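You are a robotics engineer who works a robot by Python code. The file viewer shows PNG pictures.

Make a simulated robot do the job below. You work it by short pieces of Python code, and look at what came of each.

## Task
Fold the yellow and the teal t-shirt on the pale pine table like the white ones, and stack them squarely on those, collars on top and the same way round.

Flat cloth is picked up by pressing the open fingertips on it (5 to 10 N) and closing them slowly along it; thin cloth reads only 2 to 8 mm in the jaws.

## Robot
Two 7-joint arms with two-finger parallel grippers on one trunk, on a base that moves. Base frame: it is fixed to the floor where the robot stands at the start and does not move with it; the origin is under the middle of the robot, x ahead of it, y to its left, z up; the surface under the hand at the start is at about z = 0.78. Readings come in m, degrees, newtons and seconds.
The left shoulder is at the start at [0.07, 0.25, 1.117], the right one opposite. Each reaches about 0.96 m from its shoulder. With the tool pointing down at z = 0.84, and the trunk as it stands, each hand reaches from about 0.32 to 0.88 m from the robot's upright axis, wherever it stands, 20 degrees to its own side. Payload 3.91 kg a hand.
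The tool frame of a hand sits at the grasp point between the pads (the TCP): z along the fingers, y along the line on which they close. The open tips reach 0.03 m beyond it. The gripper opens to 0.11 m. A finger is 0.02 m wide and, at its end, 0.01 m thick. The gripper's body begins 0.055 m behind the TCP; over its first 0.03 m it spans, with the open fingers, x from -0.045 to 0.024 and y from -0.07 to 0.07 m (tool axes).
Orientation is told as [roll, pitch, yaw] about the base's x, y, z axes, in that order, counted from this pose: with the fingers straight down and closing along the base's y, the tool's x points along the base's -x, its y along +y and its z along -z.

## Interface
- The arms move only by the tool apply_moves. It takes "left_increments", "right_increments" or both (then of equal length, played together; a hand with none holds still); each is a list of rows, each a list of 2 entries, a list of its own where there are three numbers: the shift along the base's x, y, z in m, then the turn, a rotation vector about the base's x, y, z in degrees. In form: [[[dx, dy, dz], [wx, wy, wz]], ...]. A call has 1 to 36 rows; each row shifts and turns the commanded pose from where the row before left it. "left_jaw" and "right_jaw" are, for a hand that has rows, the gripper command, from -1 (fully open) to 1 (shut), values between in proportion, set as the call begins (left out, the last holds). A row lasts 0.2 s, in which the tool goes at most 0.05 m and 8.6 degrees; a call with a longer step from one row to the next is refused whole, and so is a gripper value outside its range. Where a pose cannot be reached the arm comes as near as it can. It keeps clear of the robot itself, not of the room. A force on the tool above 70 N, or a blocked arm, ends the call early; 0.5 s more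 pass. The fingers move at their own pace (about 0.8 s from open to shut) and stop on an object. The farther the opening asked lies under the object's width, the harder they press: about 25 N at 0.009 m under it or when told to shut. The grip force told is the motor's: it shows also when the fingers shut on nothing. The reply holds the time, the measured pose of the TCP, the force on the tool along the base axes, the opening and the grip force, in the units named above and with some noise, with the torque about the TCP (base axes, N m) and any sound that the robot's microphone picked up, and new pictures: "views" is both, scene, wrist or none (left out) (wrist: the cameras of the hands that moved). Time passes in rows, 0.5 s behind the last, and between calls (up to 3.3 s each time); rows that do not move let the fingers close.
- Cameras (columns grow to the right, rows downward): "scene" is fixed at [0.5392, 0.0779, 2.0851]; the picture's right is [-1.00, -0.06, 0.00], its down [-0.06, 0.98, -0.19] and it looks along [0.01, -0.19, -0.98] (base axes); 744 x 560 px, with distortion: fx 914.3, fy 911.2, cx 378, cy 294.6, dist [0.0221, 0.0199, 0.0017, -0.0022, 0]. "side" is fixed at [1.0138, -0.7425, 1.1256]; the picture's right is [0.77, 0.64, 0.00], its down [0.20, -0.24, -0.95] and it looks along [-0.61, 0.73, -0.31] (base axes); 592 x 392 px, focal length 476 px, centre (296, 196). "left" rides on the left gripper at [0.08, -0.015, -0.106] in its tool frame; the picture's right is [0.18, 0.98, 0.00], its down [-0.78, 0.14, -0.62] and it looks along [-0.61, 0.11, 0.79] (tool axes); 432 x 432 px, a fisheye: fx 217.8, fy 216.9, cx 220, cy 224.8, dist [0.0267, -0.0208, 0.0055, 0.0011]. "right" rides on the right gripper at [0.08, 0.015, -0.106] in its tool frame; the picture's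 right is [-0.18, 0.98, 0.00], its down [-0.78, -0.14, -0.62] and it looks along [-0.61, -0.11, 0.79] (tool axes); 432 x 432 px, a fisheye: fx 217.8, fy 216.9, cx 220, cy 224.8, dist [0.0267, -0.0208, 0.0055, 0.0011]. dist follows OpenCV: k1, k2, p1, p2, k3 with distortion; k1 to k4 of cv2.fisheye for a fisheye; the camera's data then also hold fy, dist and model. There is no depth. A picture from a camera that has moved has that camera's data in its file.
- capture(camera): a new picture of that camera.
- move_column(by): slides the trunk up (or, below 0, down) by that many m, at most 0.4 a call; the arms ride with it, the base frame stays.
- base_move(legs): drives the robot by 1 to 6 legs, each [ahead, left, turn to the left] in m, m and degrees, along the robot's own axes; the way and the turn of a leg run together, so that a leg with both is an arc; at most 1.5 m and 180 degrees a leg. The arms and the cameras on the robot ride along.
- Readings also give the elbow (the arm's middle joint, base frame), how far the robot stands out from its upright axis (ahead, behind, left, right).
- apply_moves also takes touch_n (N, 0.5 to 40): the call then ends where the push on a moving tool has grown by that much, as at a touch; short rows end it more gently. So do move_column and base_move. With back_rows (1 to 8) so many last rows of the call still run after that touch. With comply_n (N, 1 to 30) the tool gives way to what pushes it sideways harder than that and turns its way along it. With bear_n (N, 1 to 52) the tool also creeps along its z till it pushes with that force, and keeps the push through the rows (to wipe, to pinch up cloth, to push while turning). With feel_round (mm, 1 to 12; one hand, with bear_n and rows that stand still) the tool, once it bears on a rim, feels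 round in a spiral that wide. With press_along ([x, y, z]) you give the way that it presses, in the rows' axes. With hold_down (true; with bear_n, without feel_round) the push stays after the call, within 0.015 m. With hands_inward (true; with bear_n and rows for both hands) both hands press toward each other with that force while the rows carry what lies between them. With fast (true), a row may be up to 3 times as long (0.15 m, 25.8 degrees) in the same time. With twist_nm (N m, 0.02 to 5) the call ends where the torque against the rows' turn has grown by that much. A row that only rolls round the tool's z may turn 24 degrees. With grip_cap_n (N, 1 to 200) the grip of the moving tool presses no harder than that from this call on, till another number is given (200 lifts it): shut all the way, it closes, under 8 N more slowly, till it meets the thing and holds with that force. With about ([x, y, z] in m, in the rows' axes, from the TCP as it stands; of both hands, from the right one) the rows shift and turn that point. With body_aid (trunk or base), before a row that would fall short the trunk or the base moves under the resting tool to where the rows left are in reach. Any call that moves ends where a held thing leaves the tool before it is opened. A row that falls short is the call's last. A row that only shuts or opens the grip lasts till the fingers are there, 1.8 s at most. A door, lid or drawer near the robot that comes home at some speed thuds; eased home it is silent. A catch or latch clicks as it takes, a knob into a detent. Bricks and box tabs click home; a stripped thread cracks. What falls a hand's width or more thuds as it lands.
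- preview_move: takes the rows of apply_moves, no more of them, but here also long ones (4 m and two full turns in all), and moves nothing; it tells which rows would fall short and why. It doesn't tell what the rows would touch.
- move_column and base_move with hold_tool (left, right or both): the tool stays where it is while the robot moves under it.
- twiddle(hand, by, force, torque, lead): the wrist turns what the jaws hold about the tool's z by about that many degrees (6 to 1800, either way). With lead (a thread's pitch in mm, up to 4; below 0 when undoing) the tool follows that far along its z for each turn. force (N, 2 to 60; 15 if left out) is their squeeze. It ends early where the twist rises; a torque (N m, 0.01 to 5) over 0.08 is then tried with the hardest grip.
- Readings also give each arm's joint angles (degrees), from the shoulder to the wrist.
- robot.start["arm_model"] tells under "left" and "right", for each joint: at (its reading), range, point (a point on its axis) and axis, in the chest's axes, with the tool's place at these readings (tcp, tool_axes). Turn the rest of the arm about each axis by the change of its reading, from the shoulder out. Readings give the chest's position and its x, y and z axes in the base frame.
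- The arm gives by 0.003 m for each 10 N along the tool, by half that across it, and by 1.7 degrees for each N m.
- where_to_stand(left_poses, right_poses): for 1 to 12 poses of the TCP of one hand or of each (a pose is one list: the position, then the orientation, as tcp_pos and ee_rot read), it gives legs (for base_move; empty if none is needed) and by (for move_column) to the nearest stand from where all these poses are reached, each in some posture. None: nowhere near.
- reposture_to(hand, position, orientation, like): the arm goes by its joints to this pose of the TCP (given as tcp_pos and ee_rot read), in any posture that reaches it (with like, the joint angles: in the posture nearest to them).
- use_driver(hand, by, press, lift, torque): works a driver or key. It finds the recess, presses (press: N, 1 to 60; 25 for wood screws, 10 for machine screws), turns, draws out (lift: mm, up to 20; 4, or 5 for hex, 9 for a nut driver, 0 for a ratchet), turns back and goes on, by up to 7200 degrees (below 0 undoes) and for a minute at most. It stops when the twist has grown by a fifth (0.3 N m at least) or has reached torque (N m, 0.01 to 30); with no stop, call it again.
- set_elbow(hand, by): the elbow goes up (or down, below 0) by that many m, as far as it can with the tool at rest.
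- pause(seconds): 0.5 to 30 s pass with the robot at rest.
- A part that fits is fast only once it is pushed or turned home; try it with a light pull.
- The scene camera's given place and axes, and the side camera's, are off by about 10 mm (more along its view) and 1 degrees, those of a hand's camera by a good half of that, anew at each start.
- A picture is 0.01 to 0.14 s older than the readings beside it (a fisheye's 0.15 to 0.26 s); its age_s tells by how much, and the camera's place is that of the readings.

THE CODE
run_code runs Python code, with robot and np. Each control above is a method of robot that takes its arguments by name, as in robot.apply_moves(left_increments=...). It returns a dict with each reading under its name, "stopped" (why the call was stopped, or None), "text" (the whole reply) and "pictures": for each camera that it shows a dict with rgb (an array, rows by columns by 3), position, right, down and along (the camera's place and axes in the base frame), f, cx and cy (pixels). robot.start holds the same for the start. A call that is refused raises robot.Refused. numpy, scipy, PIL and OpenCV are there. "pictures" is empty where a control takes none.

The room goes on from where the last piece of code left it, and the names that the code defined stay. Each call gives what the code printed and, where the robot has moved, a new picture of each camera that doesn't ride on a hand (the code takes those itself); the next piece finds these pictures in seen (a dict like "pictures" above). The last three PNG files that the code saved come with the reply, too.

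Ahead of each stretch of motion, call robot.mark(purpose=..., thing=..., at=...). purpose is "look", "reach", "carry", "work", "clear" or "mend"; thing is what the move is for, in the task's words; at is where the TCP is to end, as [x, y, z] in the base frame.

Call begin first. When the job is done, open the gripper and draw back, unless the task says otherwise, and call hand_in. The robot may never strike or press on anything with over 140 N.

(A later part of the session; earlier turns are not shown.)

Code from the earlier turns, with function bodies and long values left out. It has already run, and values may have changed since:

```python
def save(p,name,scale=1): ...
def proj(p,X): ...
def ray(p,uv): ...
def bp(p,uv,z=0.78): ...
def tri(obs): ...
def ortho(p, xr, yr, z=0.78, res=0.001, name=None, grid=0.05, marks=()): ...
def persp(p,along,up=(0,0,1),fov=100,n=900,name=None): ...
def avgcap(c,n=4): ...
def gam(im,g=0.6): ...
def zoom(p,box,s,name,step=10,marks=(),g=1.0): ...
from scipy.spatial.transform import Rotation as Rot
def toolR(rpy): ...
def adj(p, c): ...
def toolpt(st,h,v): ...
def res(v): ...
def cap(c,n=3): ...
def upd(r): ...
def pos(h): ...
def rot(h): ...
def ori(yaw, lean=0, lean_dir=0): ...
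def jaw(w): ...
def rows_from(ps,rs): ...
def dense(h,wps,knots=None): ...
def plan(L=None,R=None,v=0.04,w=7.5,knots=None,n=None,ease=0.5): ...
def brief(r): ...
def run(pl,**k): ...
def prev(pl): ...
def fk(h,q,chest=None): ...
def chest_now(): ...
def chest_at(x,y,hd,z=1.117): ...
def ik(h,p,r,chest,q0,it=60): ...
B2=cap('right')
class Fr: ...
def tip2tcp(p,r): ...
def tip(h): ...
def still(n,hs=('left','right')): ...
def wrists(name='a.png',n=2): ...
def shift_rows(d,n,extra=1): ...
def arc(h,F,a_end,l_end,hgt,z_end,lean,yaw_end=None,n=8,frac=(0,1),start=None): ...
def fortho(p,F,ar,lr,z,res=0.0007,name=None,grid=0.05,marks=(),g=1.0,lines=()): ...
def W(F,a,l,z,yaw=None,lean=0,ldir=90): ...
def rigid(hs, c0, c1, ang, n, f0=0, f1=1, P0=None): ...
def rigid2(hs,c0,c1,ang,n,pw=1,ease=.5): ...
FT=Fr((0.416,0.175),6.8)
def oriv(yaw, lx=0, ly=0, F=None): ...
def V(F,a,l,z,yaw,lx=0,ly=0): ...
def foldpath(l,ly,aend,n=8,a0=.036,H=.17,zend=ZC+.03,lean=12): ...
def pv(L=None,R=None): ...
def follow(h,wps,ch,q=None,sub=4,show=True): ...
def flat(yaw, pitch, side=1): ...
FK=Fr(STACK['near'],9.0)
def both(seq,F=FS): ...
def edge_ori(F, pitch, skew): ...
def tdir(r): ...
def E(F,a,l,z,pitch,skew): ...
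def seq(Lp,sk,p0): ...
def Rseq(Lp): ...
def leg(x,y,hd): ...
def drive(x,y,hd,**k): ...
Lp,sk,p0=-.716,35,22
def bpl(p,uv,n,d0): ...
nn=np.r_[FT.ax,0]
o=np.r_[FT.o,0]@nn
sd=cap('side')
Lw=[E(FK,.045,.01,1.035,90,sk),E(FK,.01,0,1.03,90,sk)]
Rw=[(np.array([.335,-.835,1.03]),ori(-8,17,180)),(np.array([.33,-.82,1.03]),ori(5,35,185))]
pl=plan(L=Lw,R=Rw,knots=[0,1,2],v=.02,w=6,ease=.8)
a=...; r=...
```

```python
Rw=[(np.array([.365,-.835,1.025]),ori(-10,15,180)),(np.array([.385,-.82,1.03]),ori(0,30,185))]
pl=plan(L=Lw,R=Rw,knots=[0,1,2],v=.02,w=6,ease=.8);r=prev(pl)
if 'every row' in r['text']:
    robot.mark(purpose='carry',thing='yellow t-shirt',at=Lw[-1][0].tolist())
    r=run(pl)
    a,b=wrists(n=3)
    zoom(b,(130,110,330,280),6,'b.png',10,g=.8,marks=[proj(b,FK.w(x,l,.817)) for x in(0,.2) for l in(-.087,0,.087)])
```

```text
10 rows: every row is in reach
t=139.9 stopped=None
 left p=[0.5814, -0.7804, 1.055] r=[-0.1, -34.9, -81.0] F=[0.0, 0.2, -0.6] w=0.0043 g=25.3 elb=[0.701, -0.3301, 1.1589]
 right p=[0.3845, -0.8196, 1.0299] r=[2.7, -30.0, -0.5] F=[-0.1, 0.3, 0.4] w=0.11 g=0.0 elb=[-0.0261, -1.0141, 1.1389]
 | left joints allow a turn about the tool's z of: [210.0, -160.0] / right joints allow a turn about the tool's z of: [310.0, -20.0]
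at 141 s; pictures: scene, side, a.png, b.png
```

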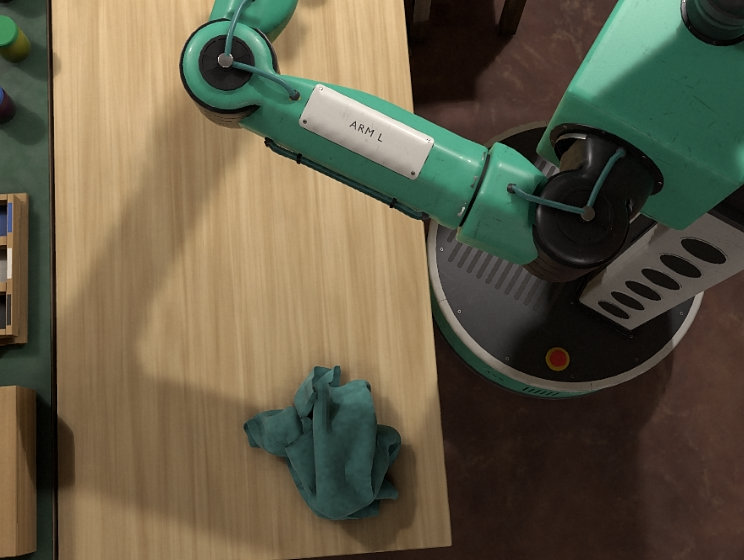

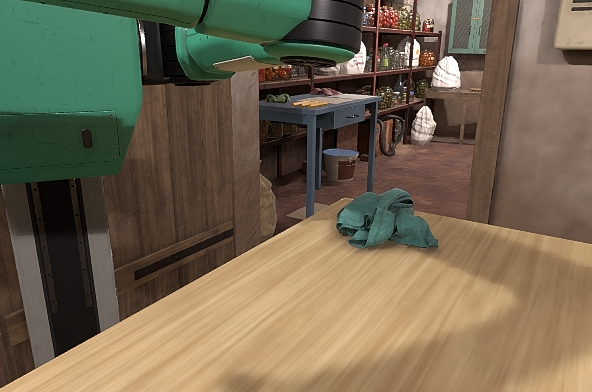

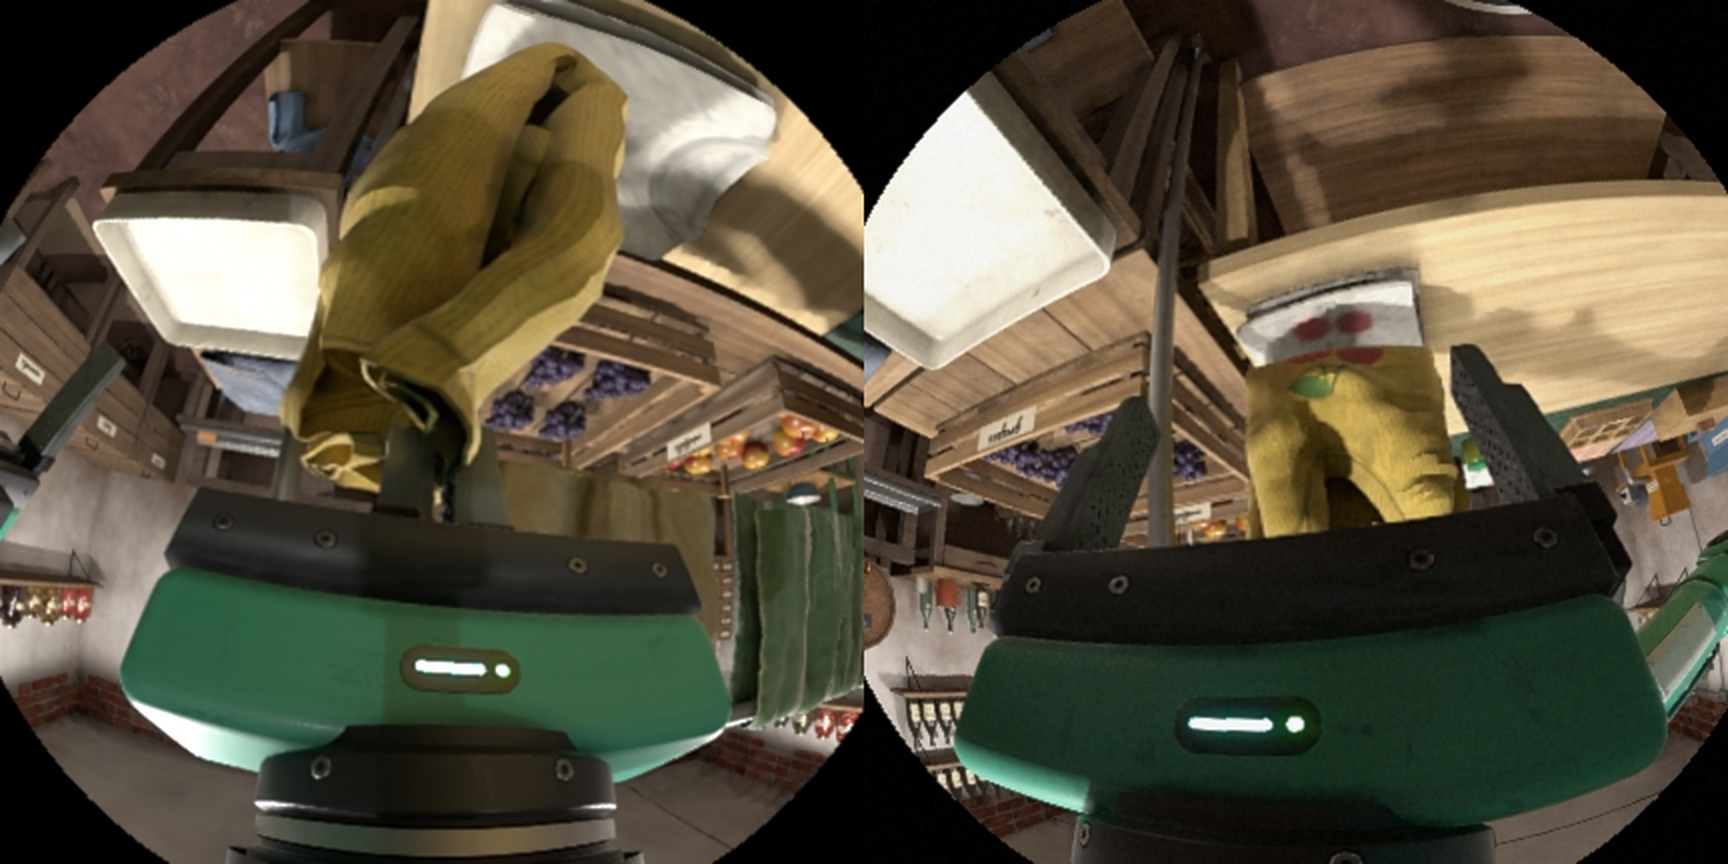

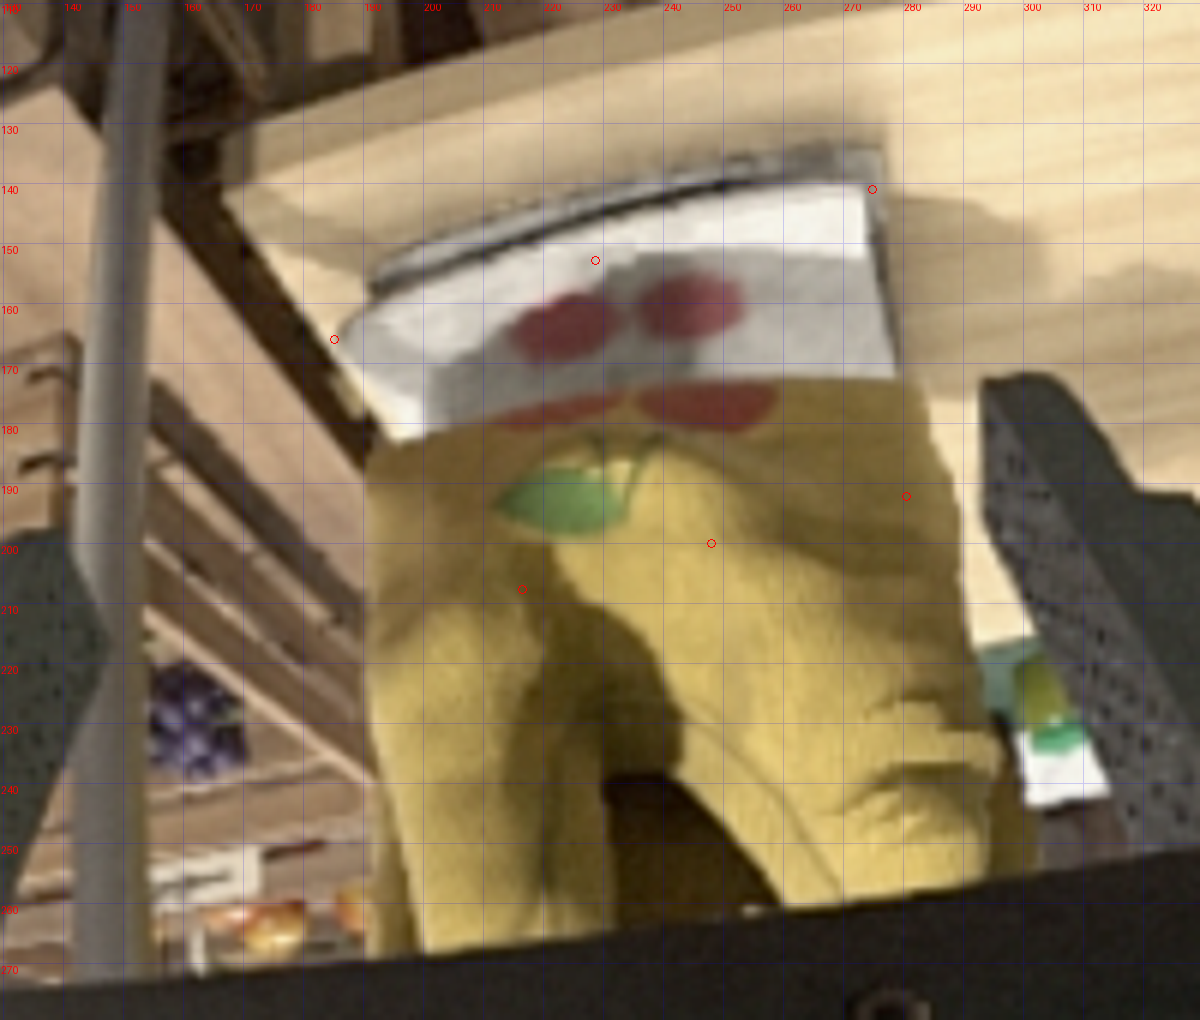

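```python
X,e=tri([(a,(277,23)),(b,(282,173))]);print('left corner',FK.f(X).round(3),X[2].round(3),e)
for z in (.84,.85,.86):
    print(z,[FK.f(bp(b,uv,z)).round(3) for uv in [(282,173),(260,172.3),(235,174),(210,179),(190,186)]])
print('white',[FK.f(bp(b,uv,.812)).round(3) for uv in [(273.5,141),(230,146),(186,165)]])
```

```text
left corner [0.035 0.084] 0.866 [1.2251826066971556, 0.7086358407431077]
0.84 [array([0.075, 0.09 ]), array([0.054, 0.046]), array([ 0.038, -0.001]), array([ 0.032, -0.05 ]), array([ 0.036, -0.094])]
0.85 [array([0.059, 0.088]), array([0.039, 0.046]), array([0.024, 0.001]), array([ 0.018, -0.046]), array([ 0.022, -0.089])]
0.86 [array([0.044, 0.086]), array([0.024, 0.046]), array([0.01 , 0.002]), array([ 0.004, -0.042]), array([ 0.008, -0.083])]
white [array([0.005, 0.085]), array([-0.012,  0.006]), array([ 0.004, -0.087])]
at 141 s; pictures: none, as the robot has not moved
```

```python
def Ey(F,a,l,z,pitch,skew,dy):
    r=Rot.from_euler('z',dy,degrees=True)*edge_ori(F,pitch,skew);return (tip2tcp(F.w(a,l,z),r),r)
Lw=[Ey(FK,-.008,0,1.012,90,sk,4),Ey(FK,-.004,0,.988,93,sk,4),Ey(FK,.03,0,.968,102,sk,3),Ey(FK,.08,0,.937,115,sk,2)]
Lw2=[Ey(FK,.125,0,.893,128,sk,1),Ey(FK,.163,0,.842,138,sk,0),Ey(FK,.235,.01,.842,138,sk,0)]
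r=pv(Lw+Lw2)
if 'every row' in r['text']:
    robot.mark(purpose='carry',thing='yellow t-shirt',at=Lw2[1][0].tolist())
    r=run(plan(L=Lw,v=.015,w=4,ease=.5))
    a,b=wrists(n=3)
    zoom(b,(130,110,330,280),6,'b.png',10,g=.8,marks=[proj(b,FK.w(x,l,.817)) for x in(0,.2) for l in(-.087,0,.087)])
```

```text
7 rows: every row is in reach
t=144.6 stopped=None
 left p=[0.6605, -0.7673, 0.9595] r=[-29.6, -31.4, -62.2] F=[-0.7, 0.3, 0.0] w=0.0043 g=24.3 elb=[0.7121, -0.278, 1.05]
 right p=[0.3845, -0.8194, 1.03] r=[2.7, -29.9, -0.6] F=[0.1, 0.3, 0.3] w=0.11 g=0.0 elb=[-0.0261, -1.0141, 1.1389]
 | left joints allow a turn about the tool's z of: [190.0, -150.0]
at 145 s; pictures: scene, side, a.png, b.png
```

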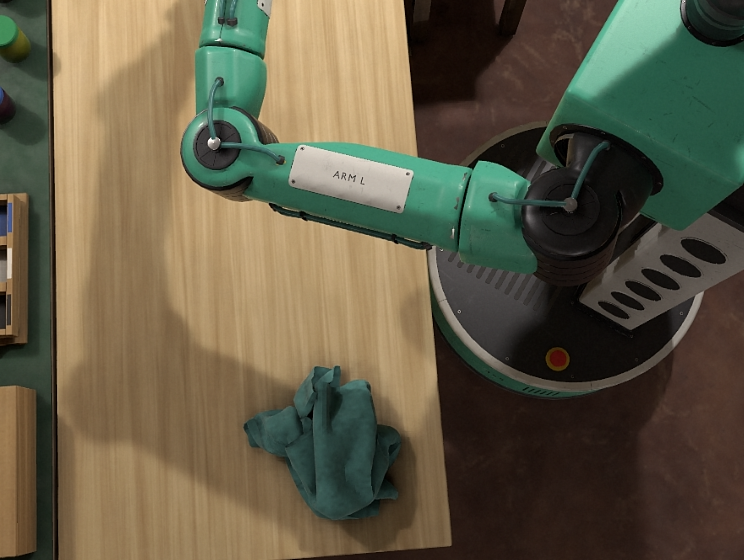

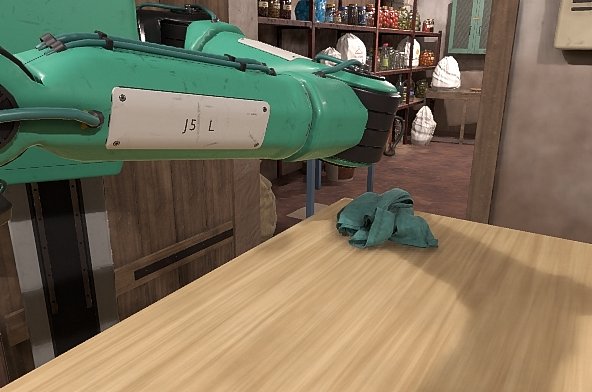

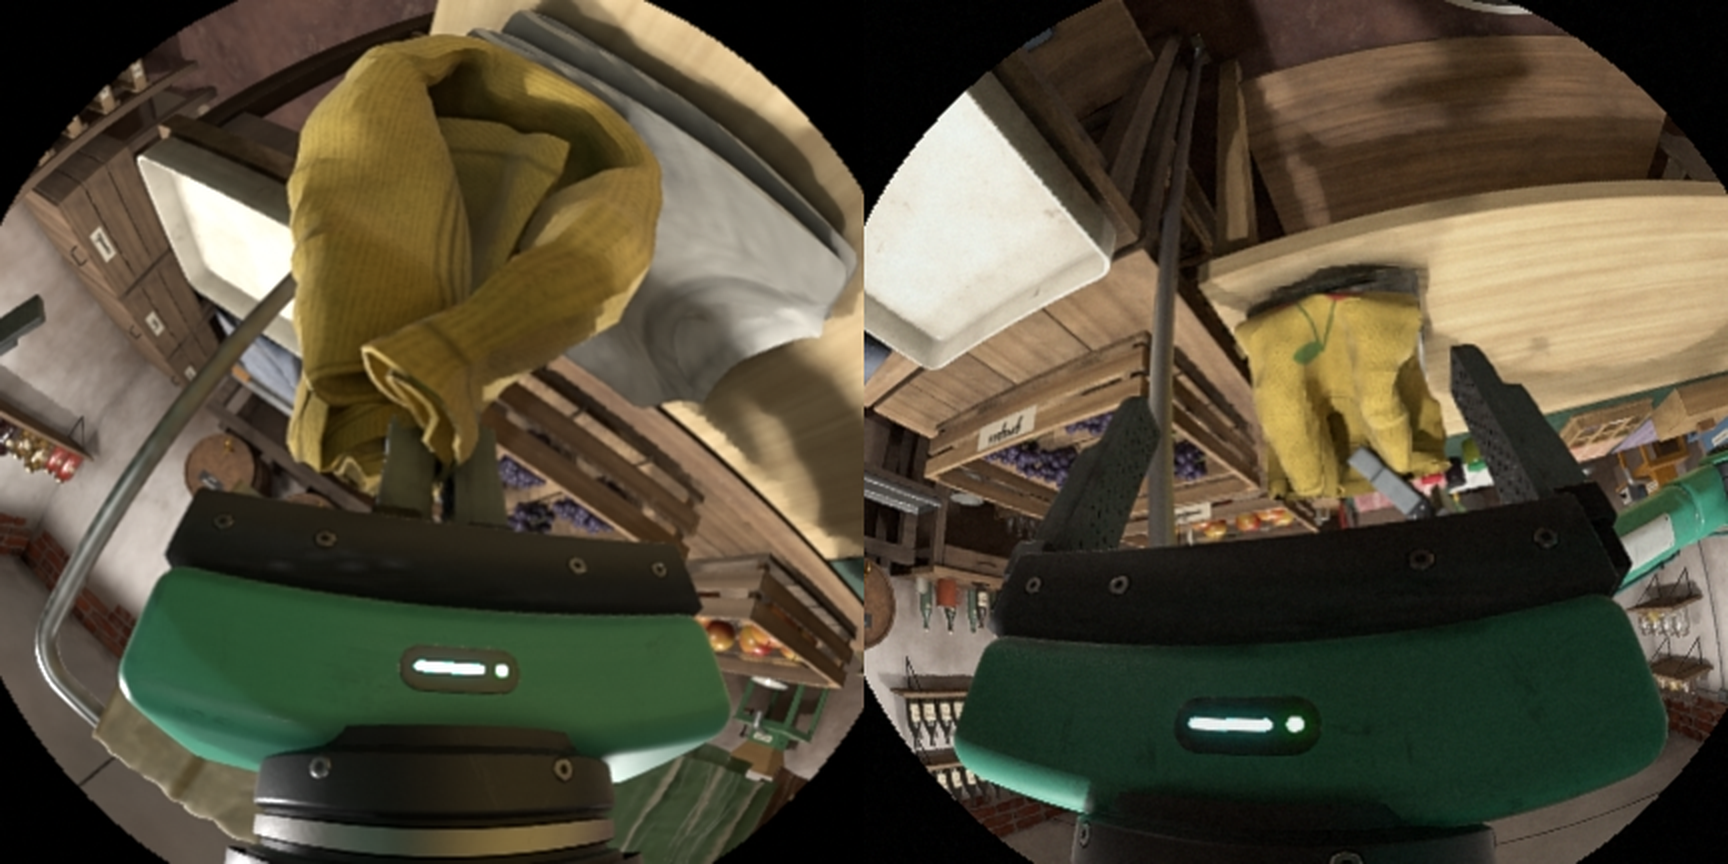

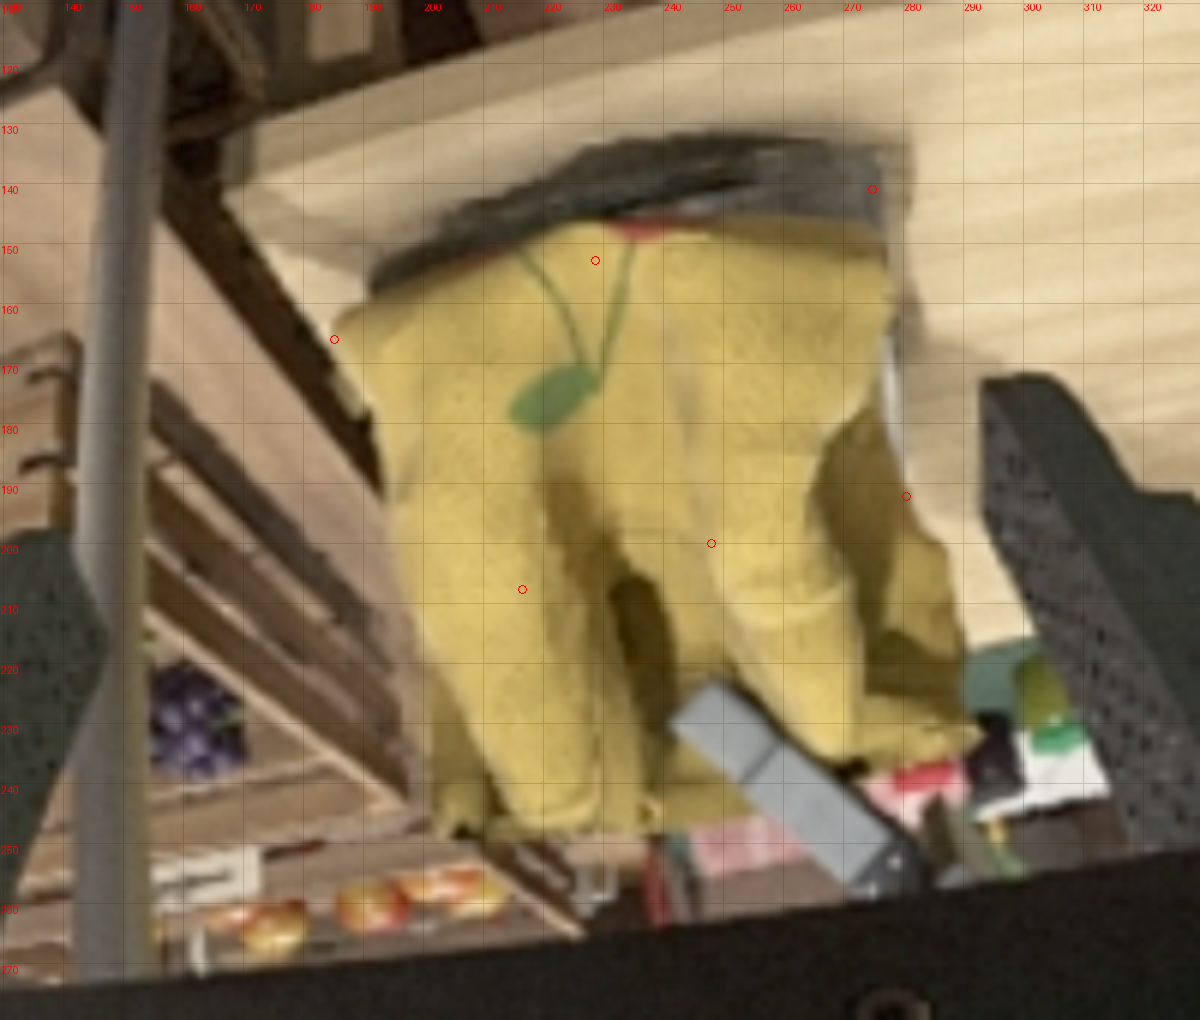

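```python
Lw=[Ey(FK,.125,0,.912,126,sk,1),Ey(FK,.155,0,.875,134,sk,0),Ey(FK,.167,0,.845,138,sk,0)]
r=run(plan(L=Lw,v=.015,w=4,ease=.5))
a,b=wrists(n=3)
zoom(b,(130,110,330,280),6,'b.png',10,g=.8,marks=[proj(b,FK.w(x,l,.817)) for x in(0,.2) for l in(-.087,0,.087)])
```

```text
t=148.1 stopped=None
 left p=[0.7544, -0.7534, 0.8618] r=[-53.5, -22.6, -53.8] F=[-0.6, 0.3, 0.7] w=0.0043 g=24.7 elb=[0.6839, -0.2941, 0.9669]
 right p=[0.3843, -0.8195, 1.03] r=[2.7, -29.9, -0.6] F=[0.0, 0.2, 0.4] w=0.11 g=0.0 elb=[-0.0261, -1.0141, 1.1389]
 | left joints allow a turn about the tool's z of: [160.0, -190.0]
at 148 s; pictures: scene, side, a.png, b.png
```

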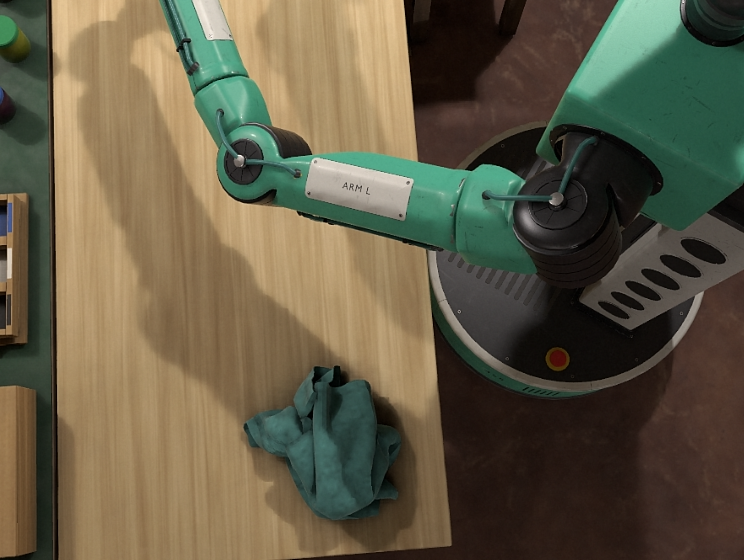

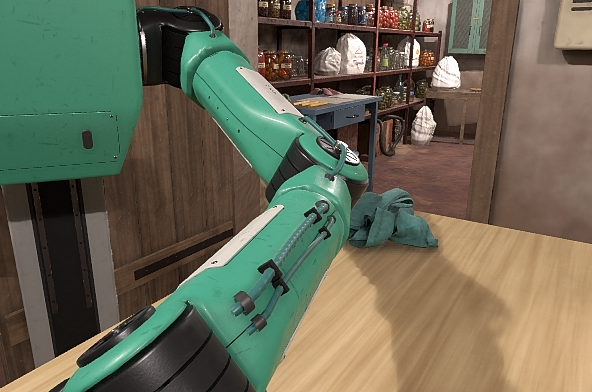

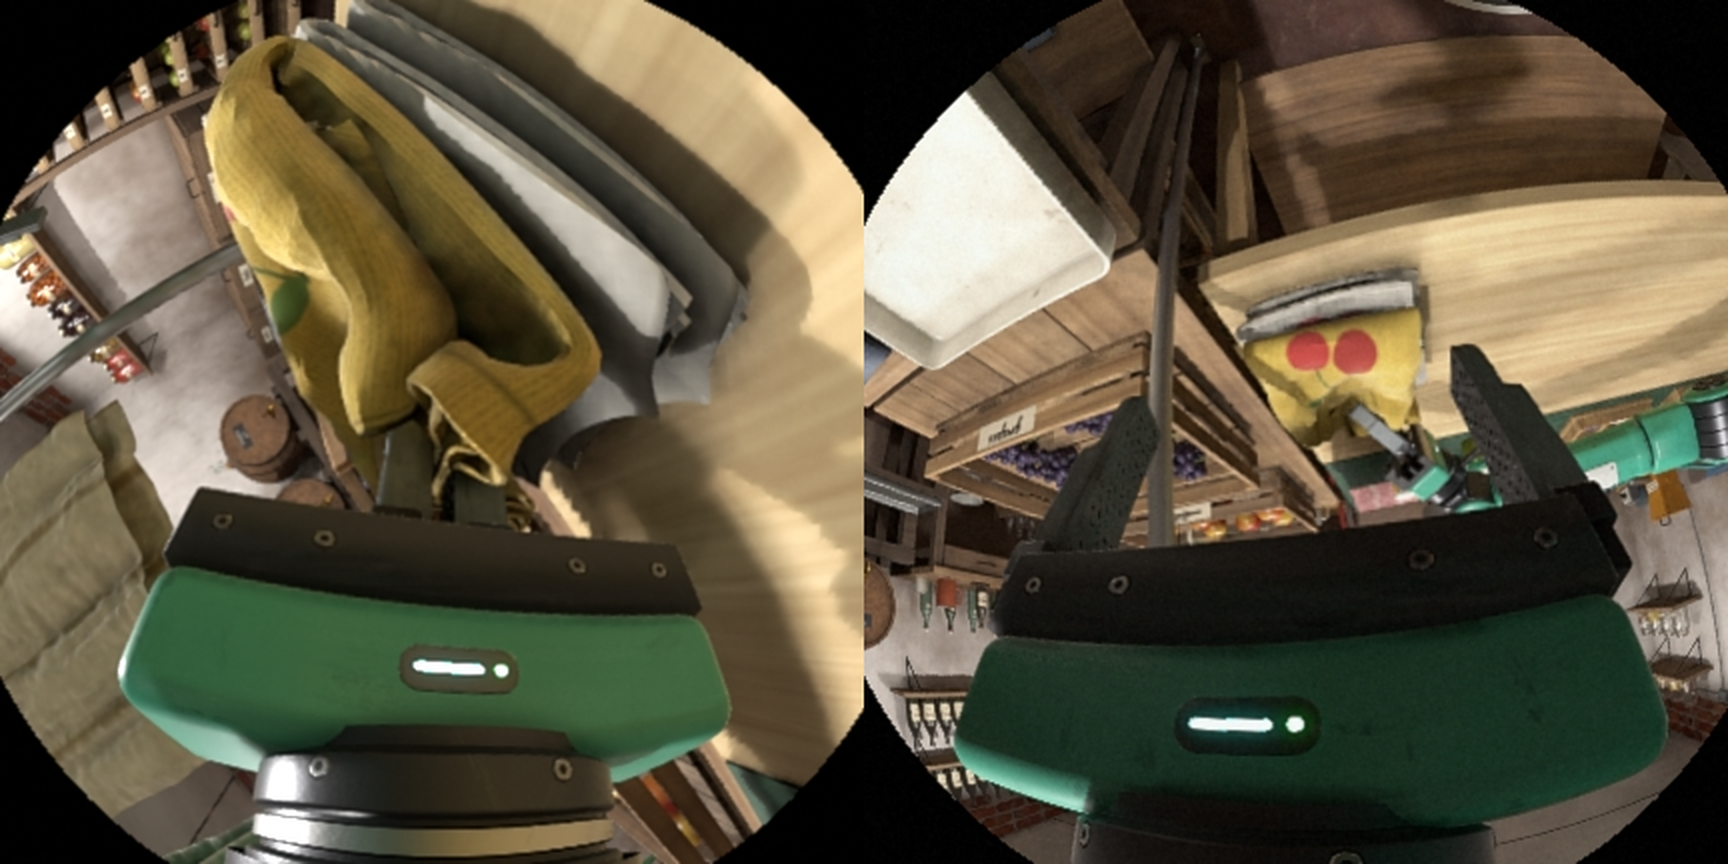

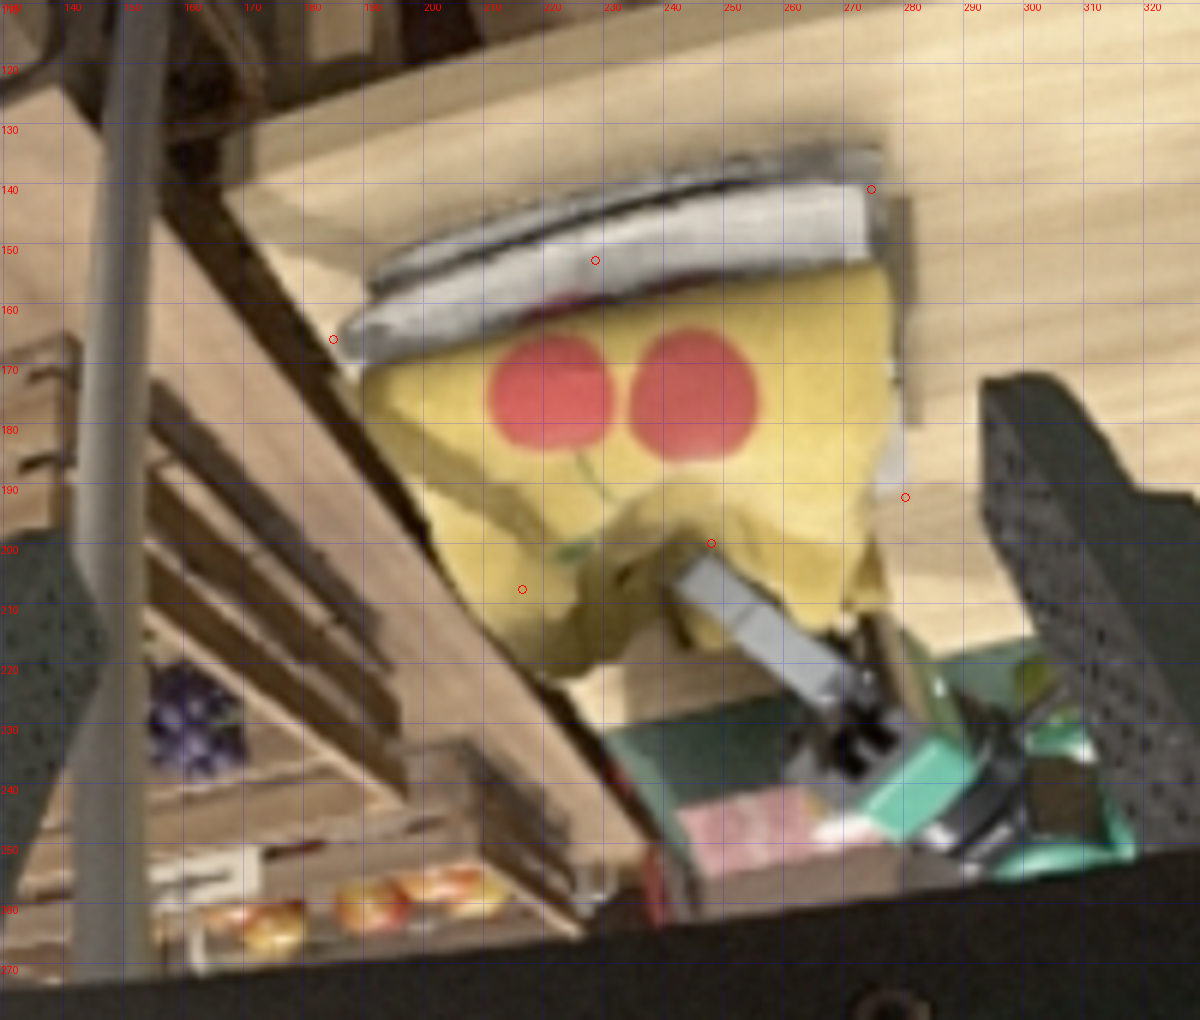

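```python
robot.mark(purpose='clear',thing='yellow t-shirt',at=E(FK,.245,.02,.85,138,sk)[0].tolist())
Lw=[Ey(FK,.168,0,.844,138,sk,0),Ey(FK,.20,.008,.84,138,sk,0),Ey(FK,.245,.02,.842,138,sk,0)]
pl=plan(L=Lw,knots=[0,1.5,3.5,6],v=.012,ease=.3);prev(pl)
r=run(pl,left_jaw=jaw(.028))
a,b=wrists(n=3)
zoom(b,(130,110,330,280),6,'b.png',10,g=.8,marks=[proj(b,FK.w(x,l,.817)) for x in(0,.2) for l in(-.087,0,.087)])
```

```text
13 rows: every row is in reach
t=151.5 stopped=None
 left p=[0.8282, -0.722, 0.8603] r=[-54.0, -22.7, -53.3] F=[-2.1, 0.2, 4.8] w=0.0273 g=0.0 elb=[0.686, -0.3098, 0.9839]
 right p=[0.3842, -0.8194, 1.0301] r=[2.7, -29.9, -0.6] F=[0.0, 0.5, 0.6] w=0.11 g=0.1 elb=[-0.0261, -1.0141, 1.1389]
 | left joints allow a turn about the tool's z of: [150.0, -200.0]
at 151 s; pictures: scene, side, a.png, b.png
```

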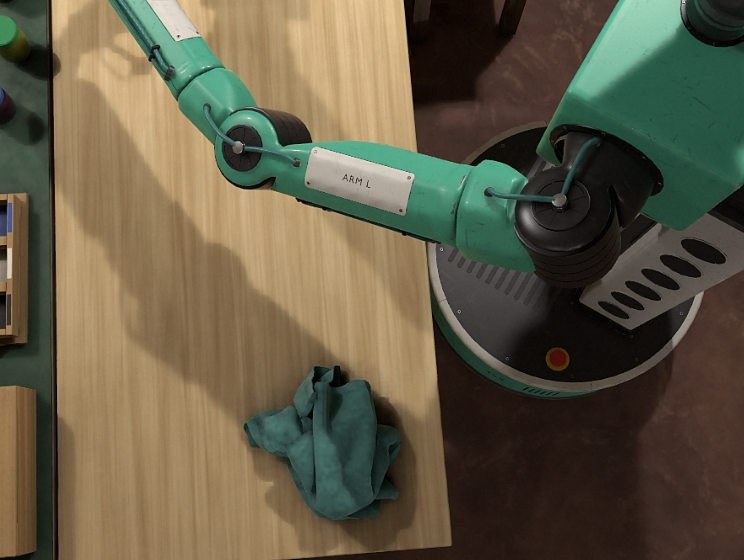

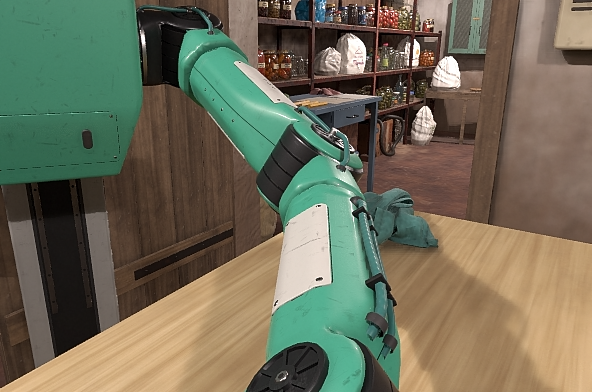

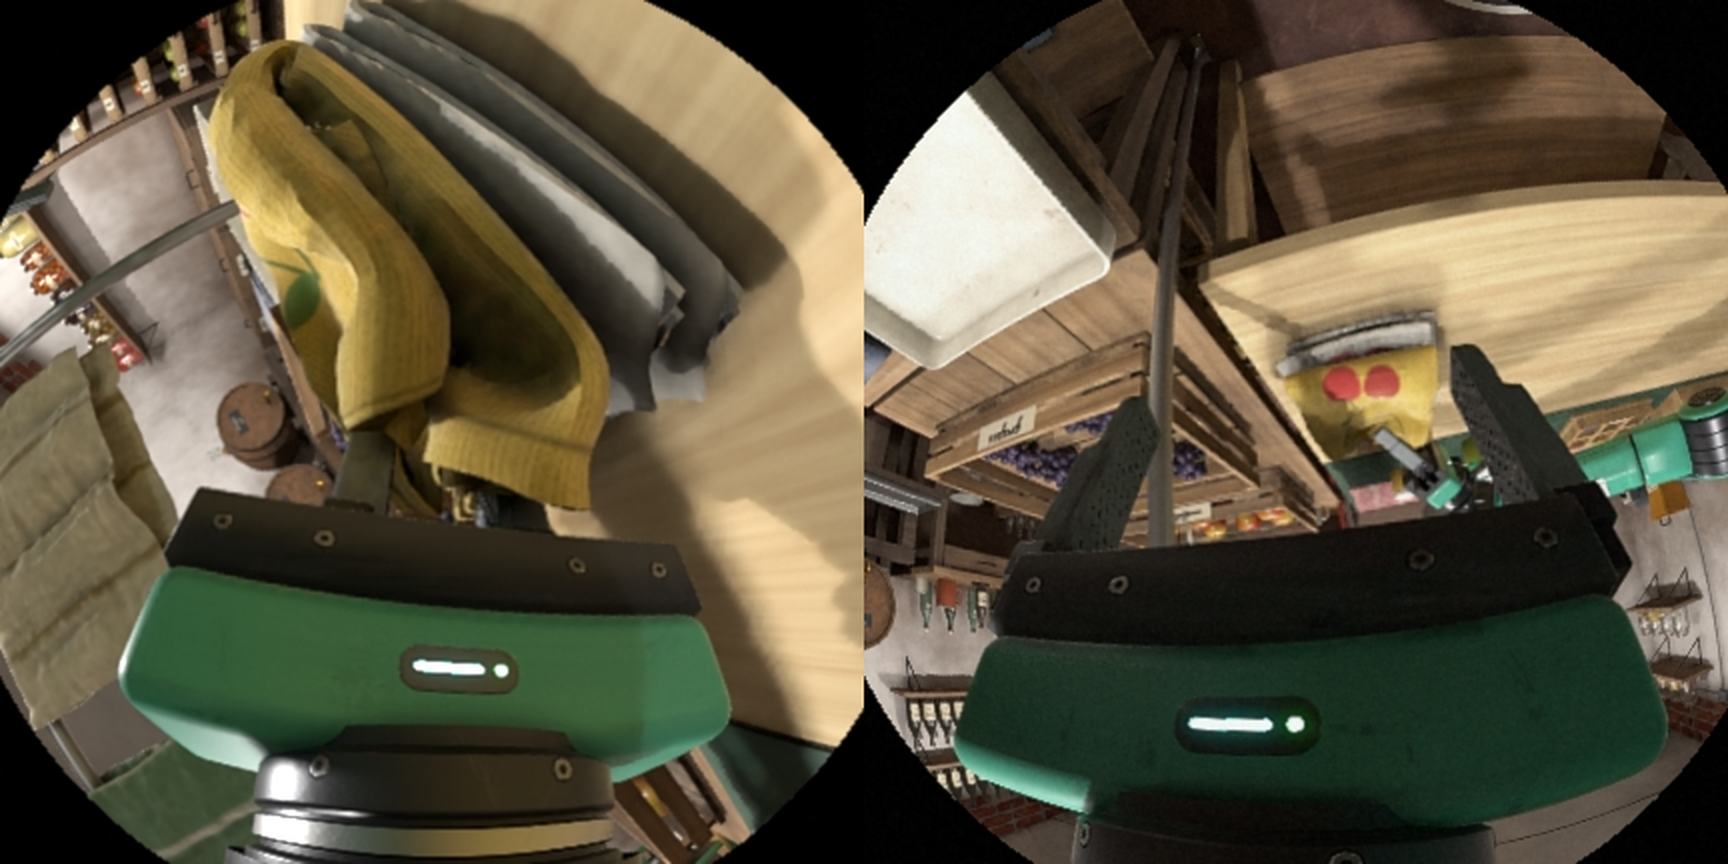

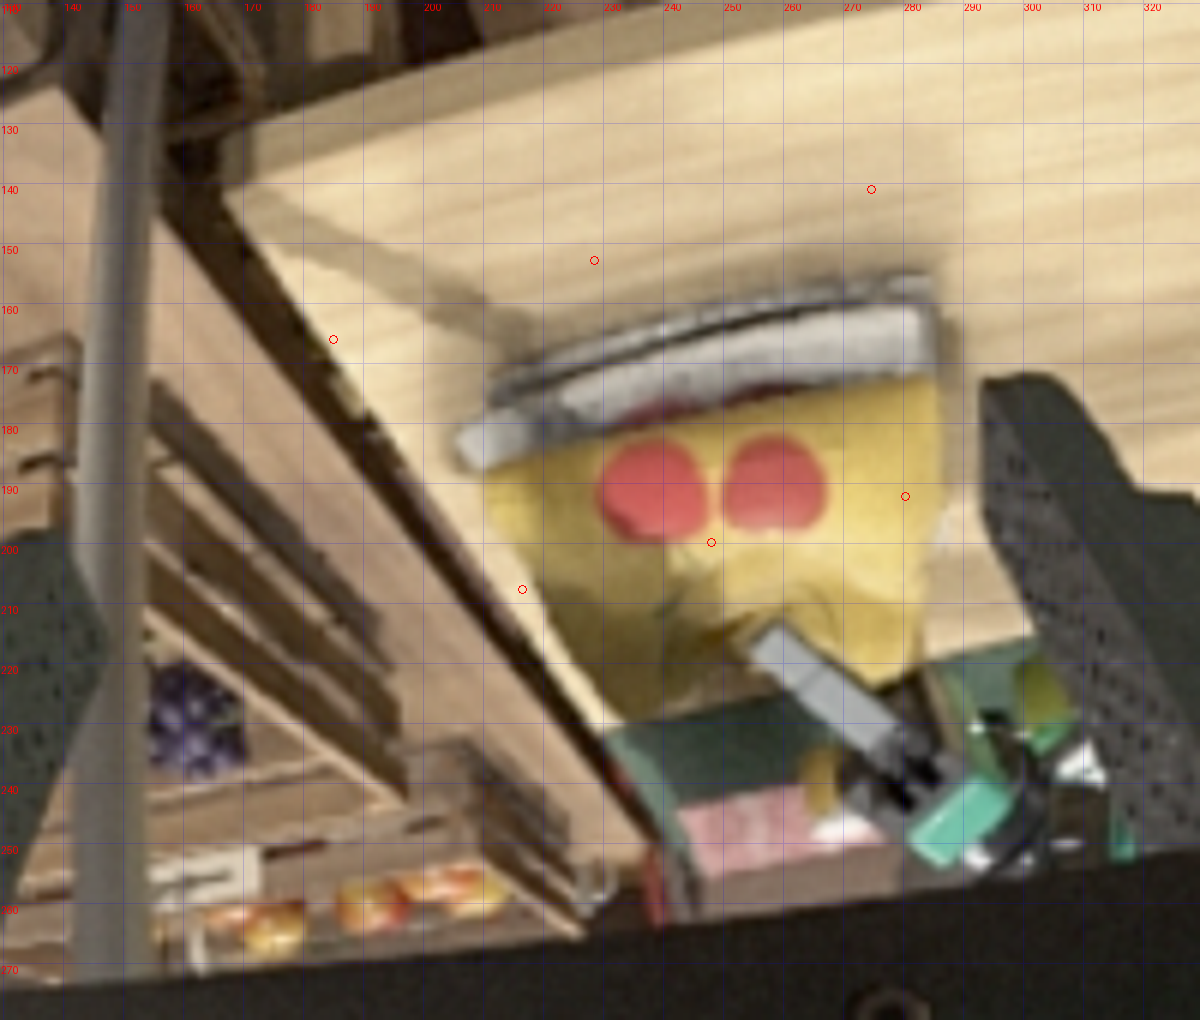

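```python
new=[FK.f(bp(b,uv,.812)) for uv in [(283.5,162),(205.5,183)]];old=[FK.f(bp(b,uv,.812)) for uv in [(273.5,141),(186,165)]]
sh=np.mean(new,0)-np.mean(old,0);print(new,old,sh)
t=FK.f(tip('left'));print(t,tip('left')[2])
d=-(FK.ax*sh[0]+FK.lat*sh[1])
robot.mark(purpose='mend',thing='white t-shirts',at=(pos('left')+np.r_[d,0]).tolist())
r=run({'left_increments':shift_rows(np.r_[d,0],10,0)})
a,b=wrists(n=3)
zoom(b,(130,110,330,280),6,'b.png',10,g=.8,marks=[proj(b,FK.w(x,l,.817)) for x in(0,.2) for l in(-.087,0,.087)])
```

```text
[array([0.0780432 , 0.10112404]), array([ 0.08167883, -0.07453274])] [array([0.00477229, 0.0855609 ]), array([ 0.00373273, -0.08653683])] [0.0756085  0.01378361]
[0.24437445 0.01955146] 0.8440323714901863
t=153.8 stopped=None
 left p=[0.7581, -0.7467, 0.8608] r=[-53.5, -22.8, -53.3] F=[2.1, 0.7, 4.8] w=0.0281 g=0.0 elb=[0.6849, -0.287, 0.9651]
 right p=[0.3842, -0.8195, 1.03] r=[2.7, -29.9, -0.6] F=[-0.1, 0.4, 0.8] w=0.11 g=0.0 elb=[-0.0261, -1.0141, 1.1389]
 | left joints allow a turn about the tool's z of: [160.0, -190.0]
at 154 s; pictures: scene, side, a.png, b.png
```

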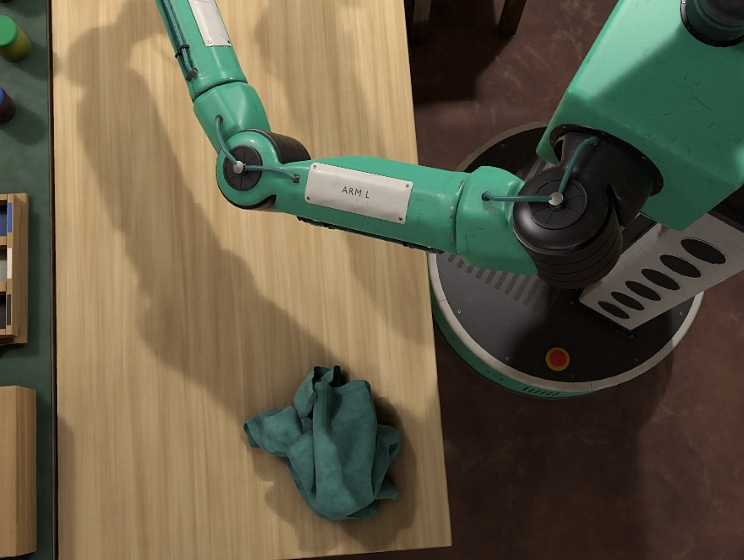

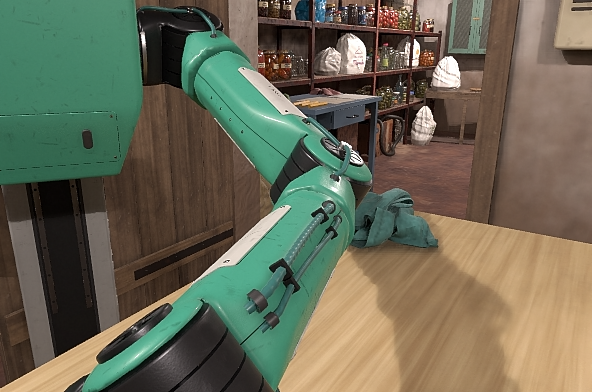

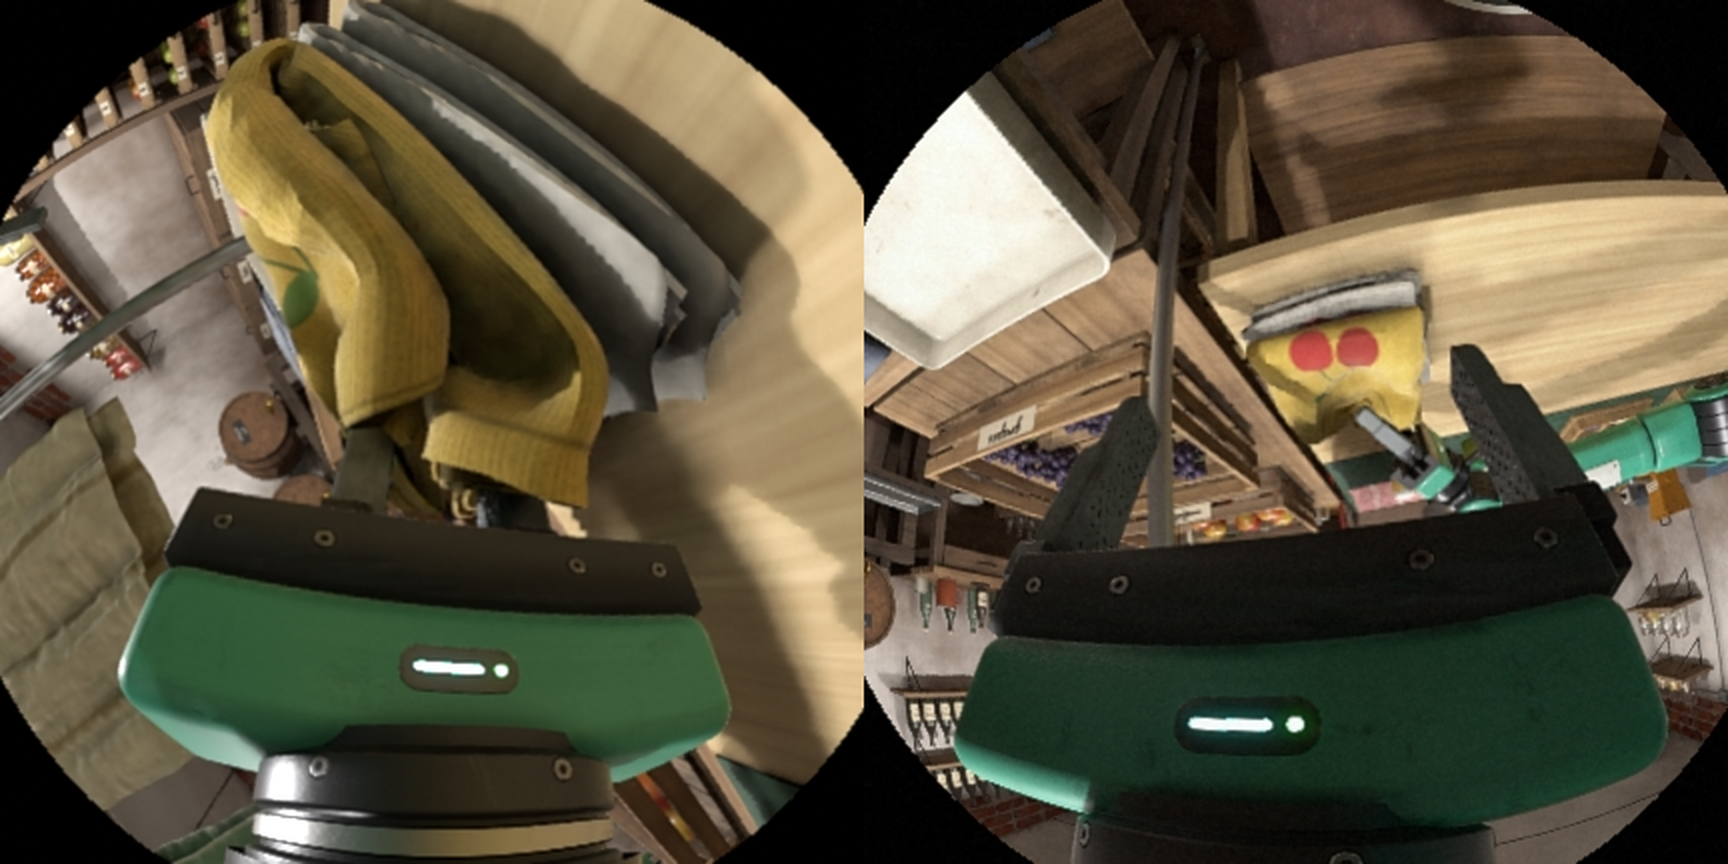

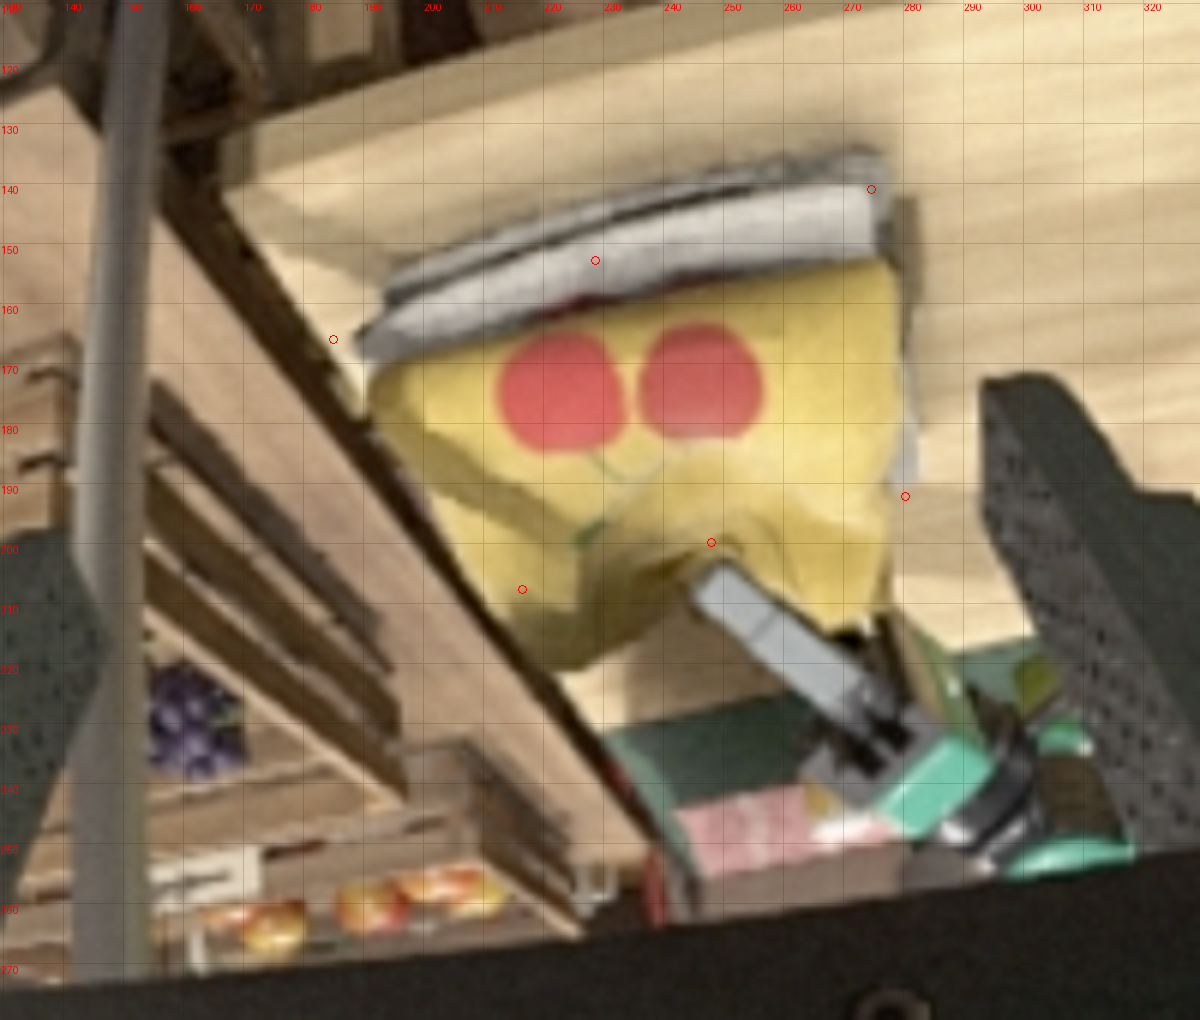

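```python
t=FK.f(tip('left'))
Lw=[Ey(FK,t[0],t[1],.853,138,sk,0),Ey(FK,t[0]+.035,t[1]+.012,.857,138,sk,0),Ey(FK,t[0]+.075,t[1]+.03,.868,138,sk,0)]
robot.mark(purpose='clear',thing='yellow t-shirt',at=Lw[-1][0].tolist())
r=run(plan(L=Lw,knots=[0,1.5,4,6],v=.012,ease=.3))
a,b=wrists(n=3)
zoom(b,(130,110,330,280),6,'b.png',10,g=.8,marks=[proj(b,FK.w(x,l,.817)) for x in(0,.2) for l in(-.087,0,.087)])
```

```text
t=156.9 stopped=None
 left p=[0.8261, -0.7057, 0.8817] r=[-53.6, -22.6, -53.4] F=[-0.1, 0.6, -0.3] w=0.0281 g=0.0 elb=[0.6949, -0.2829, 0.989]
 right p=[0.3843, -0.8195, 1.03] r=[2.7, -29.9, -0.6] F=[0.0, 0.3, 0.7] w=0.11 g=0.1 elb=[-0.027, -1.0138, 1.139]
 | left joints allow a turn about the tool's z of: [150.0, -200.0]
at 157 s; pictures: scene, side, a.png, b.png
```

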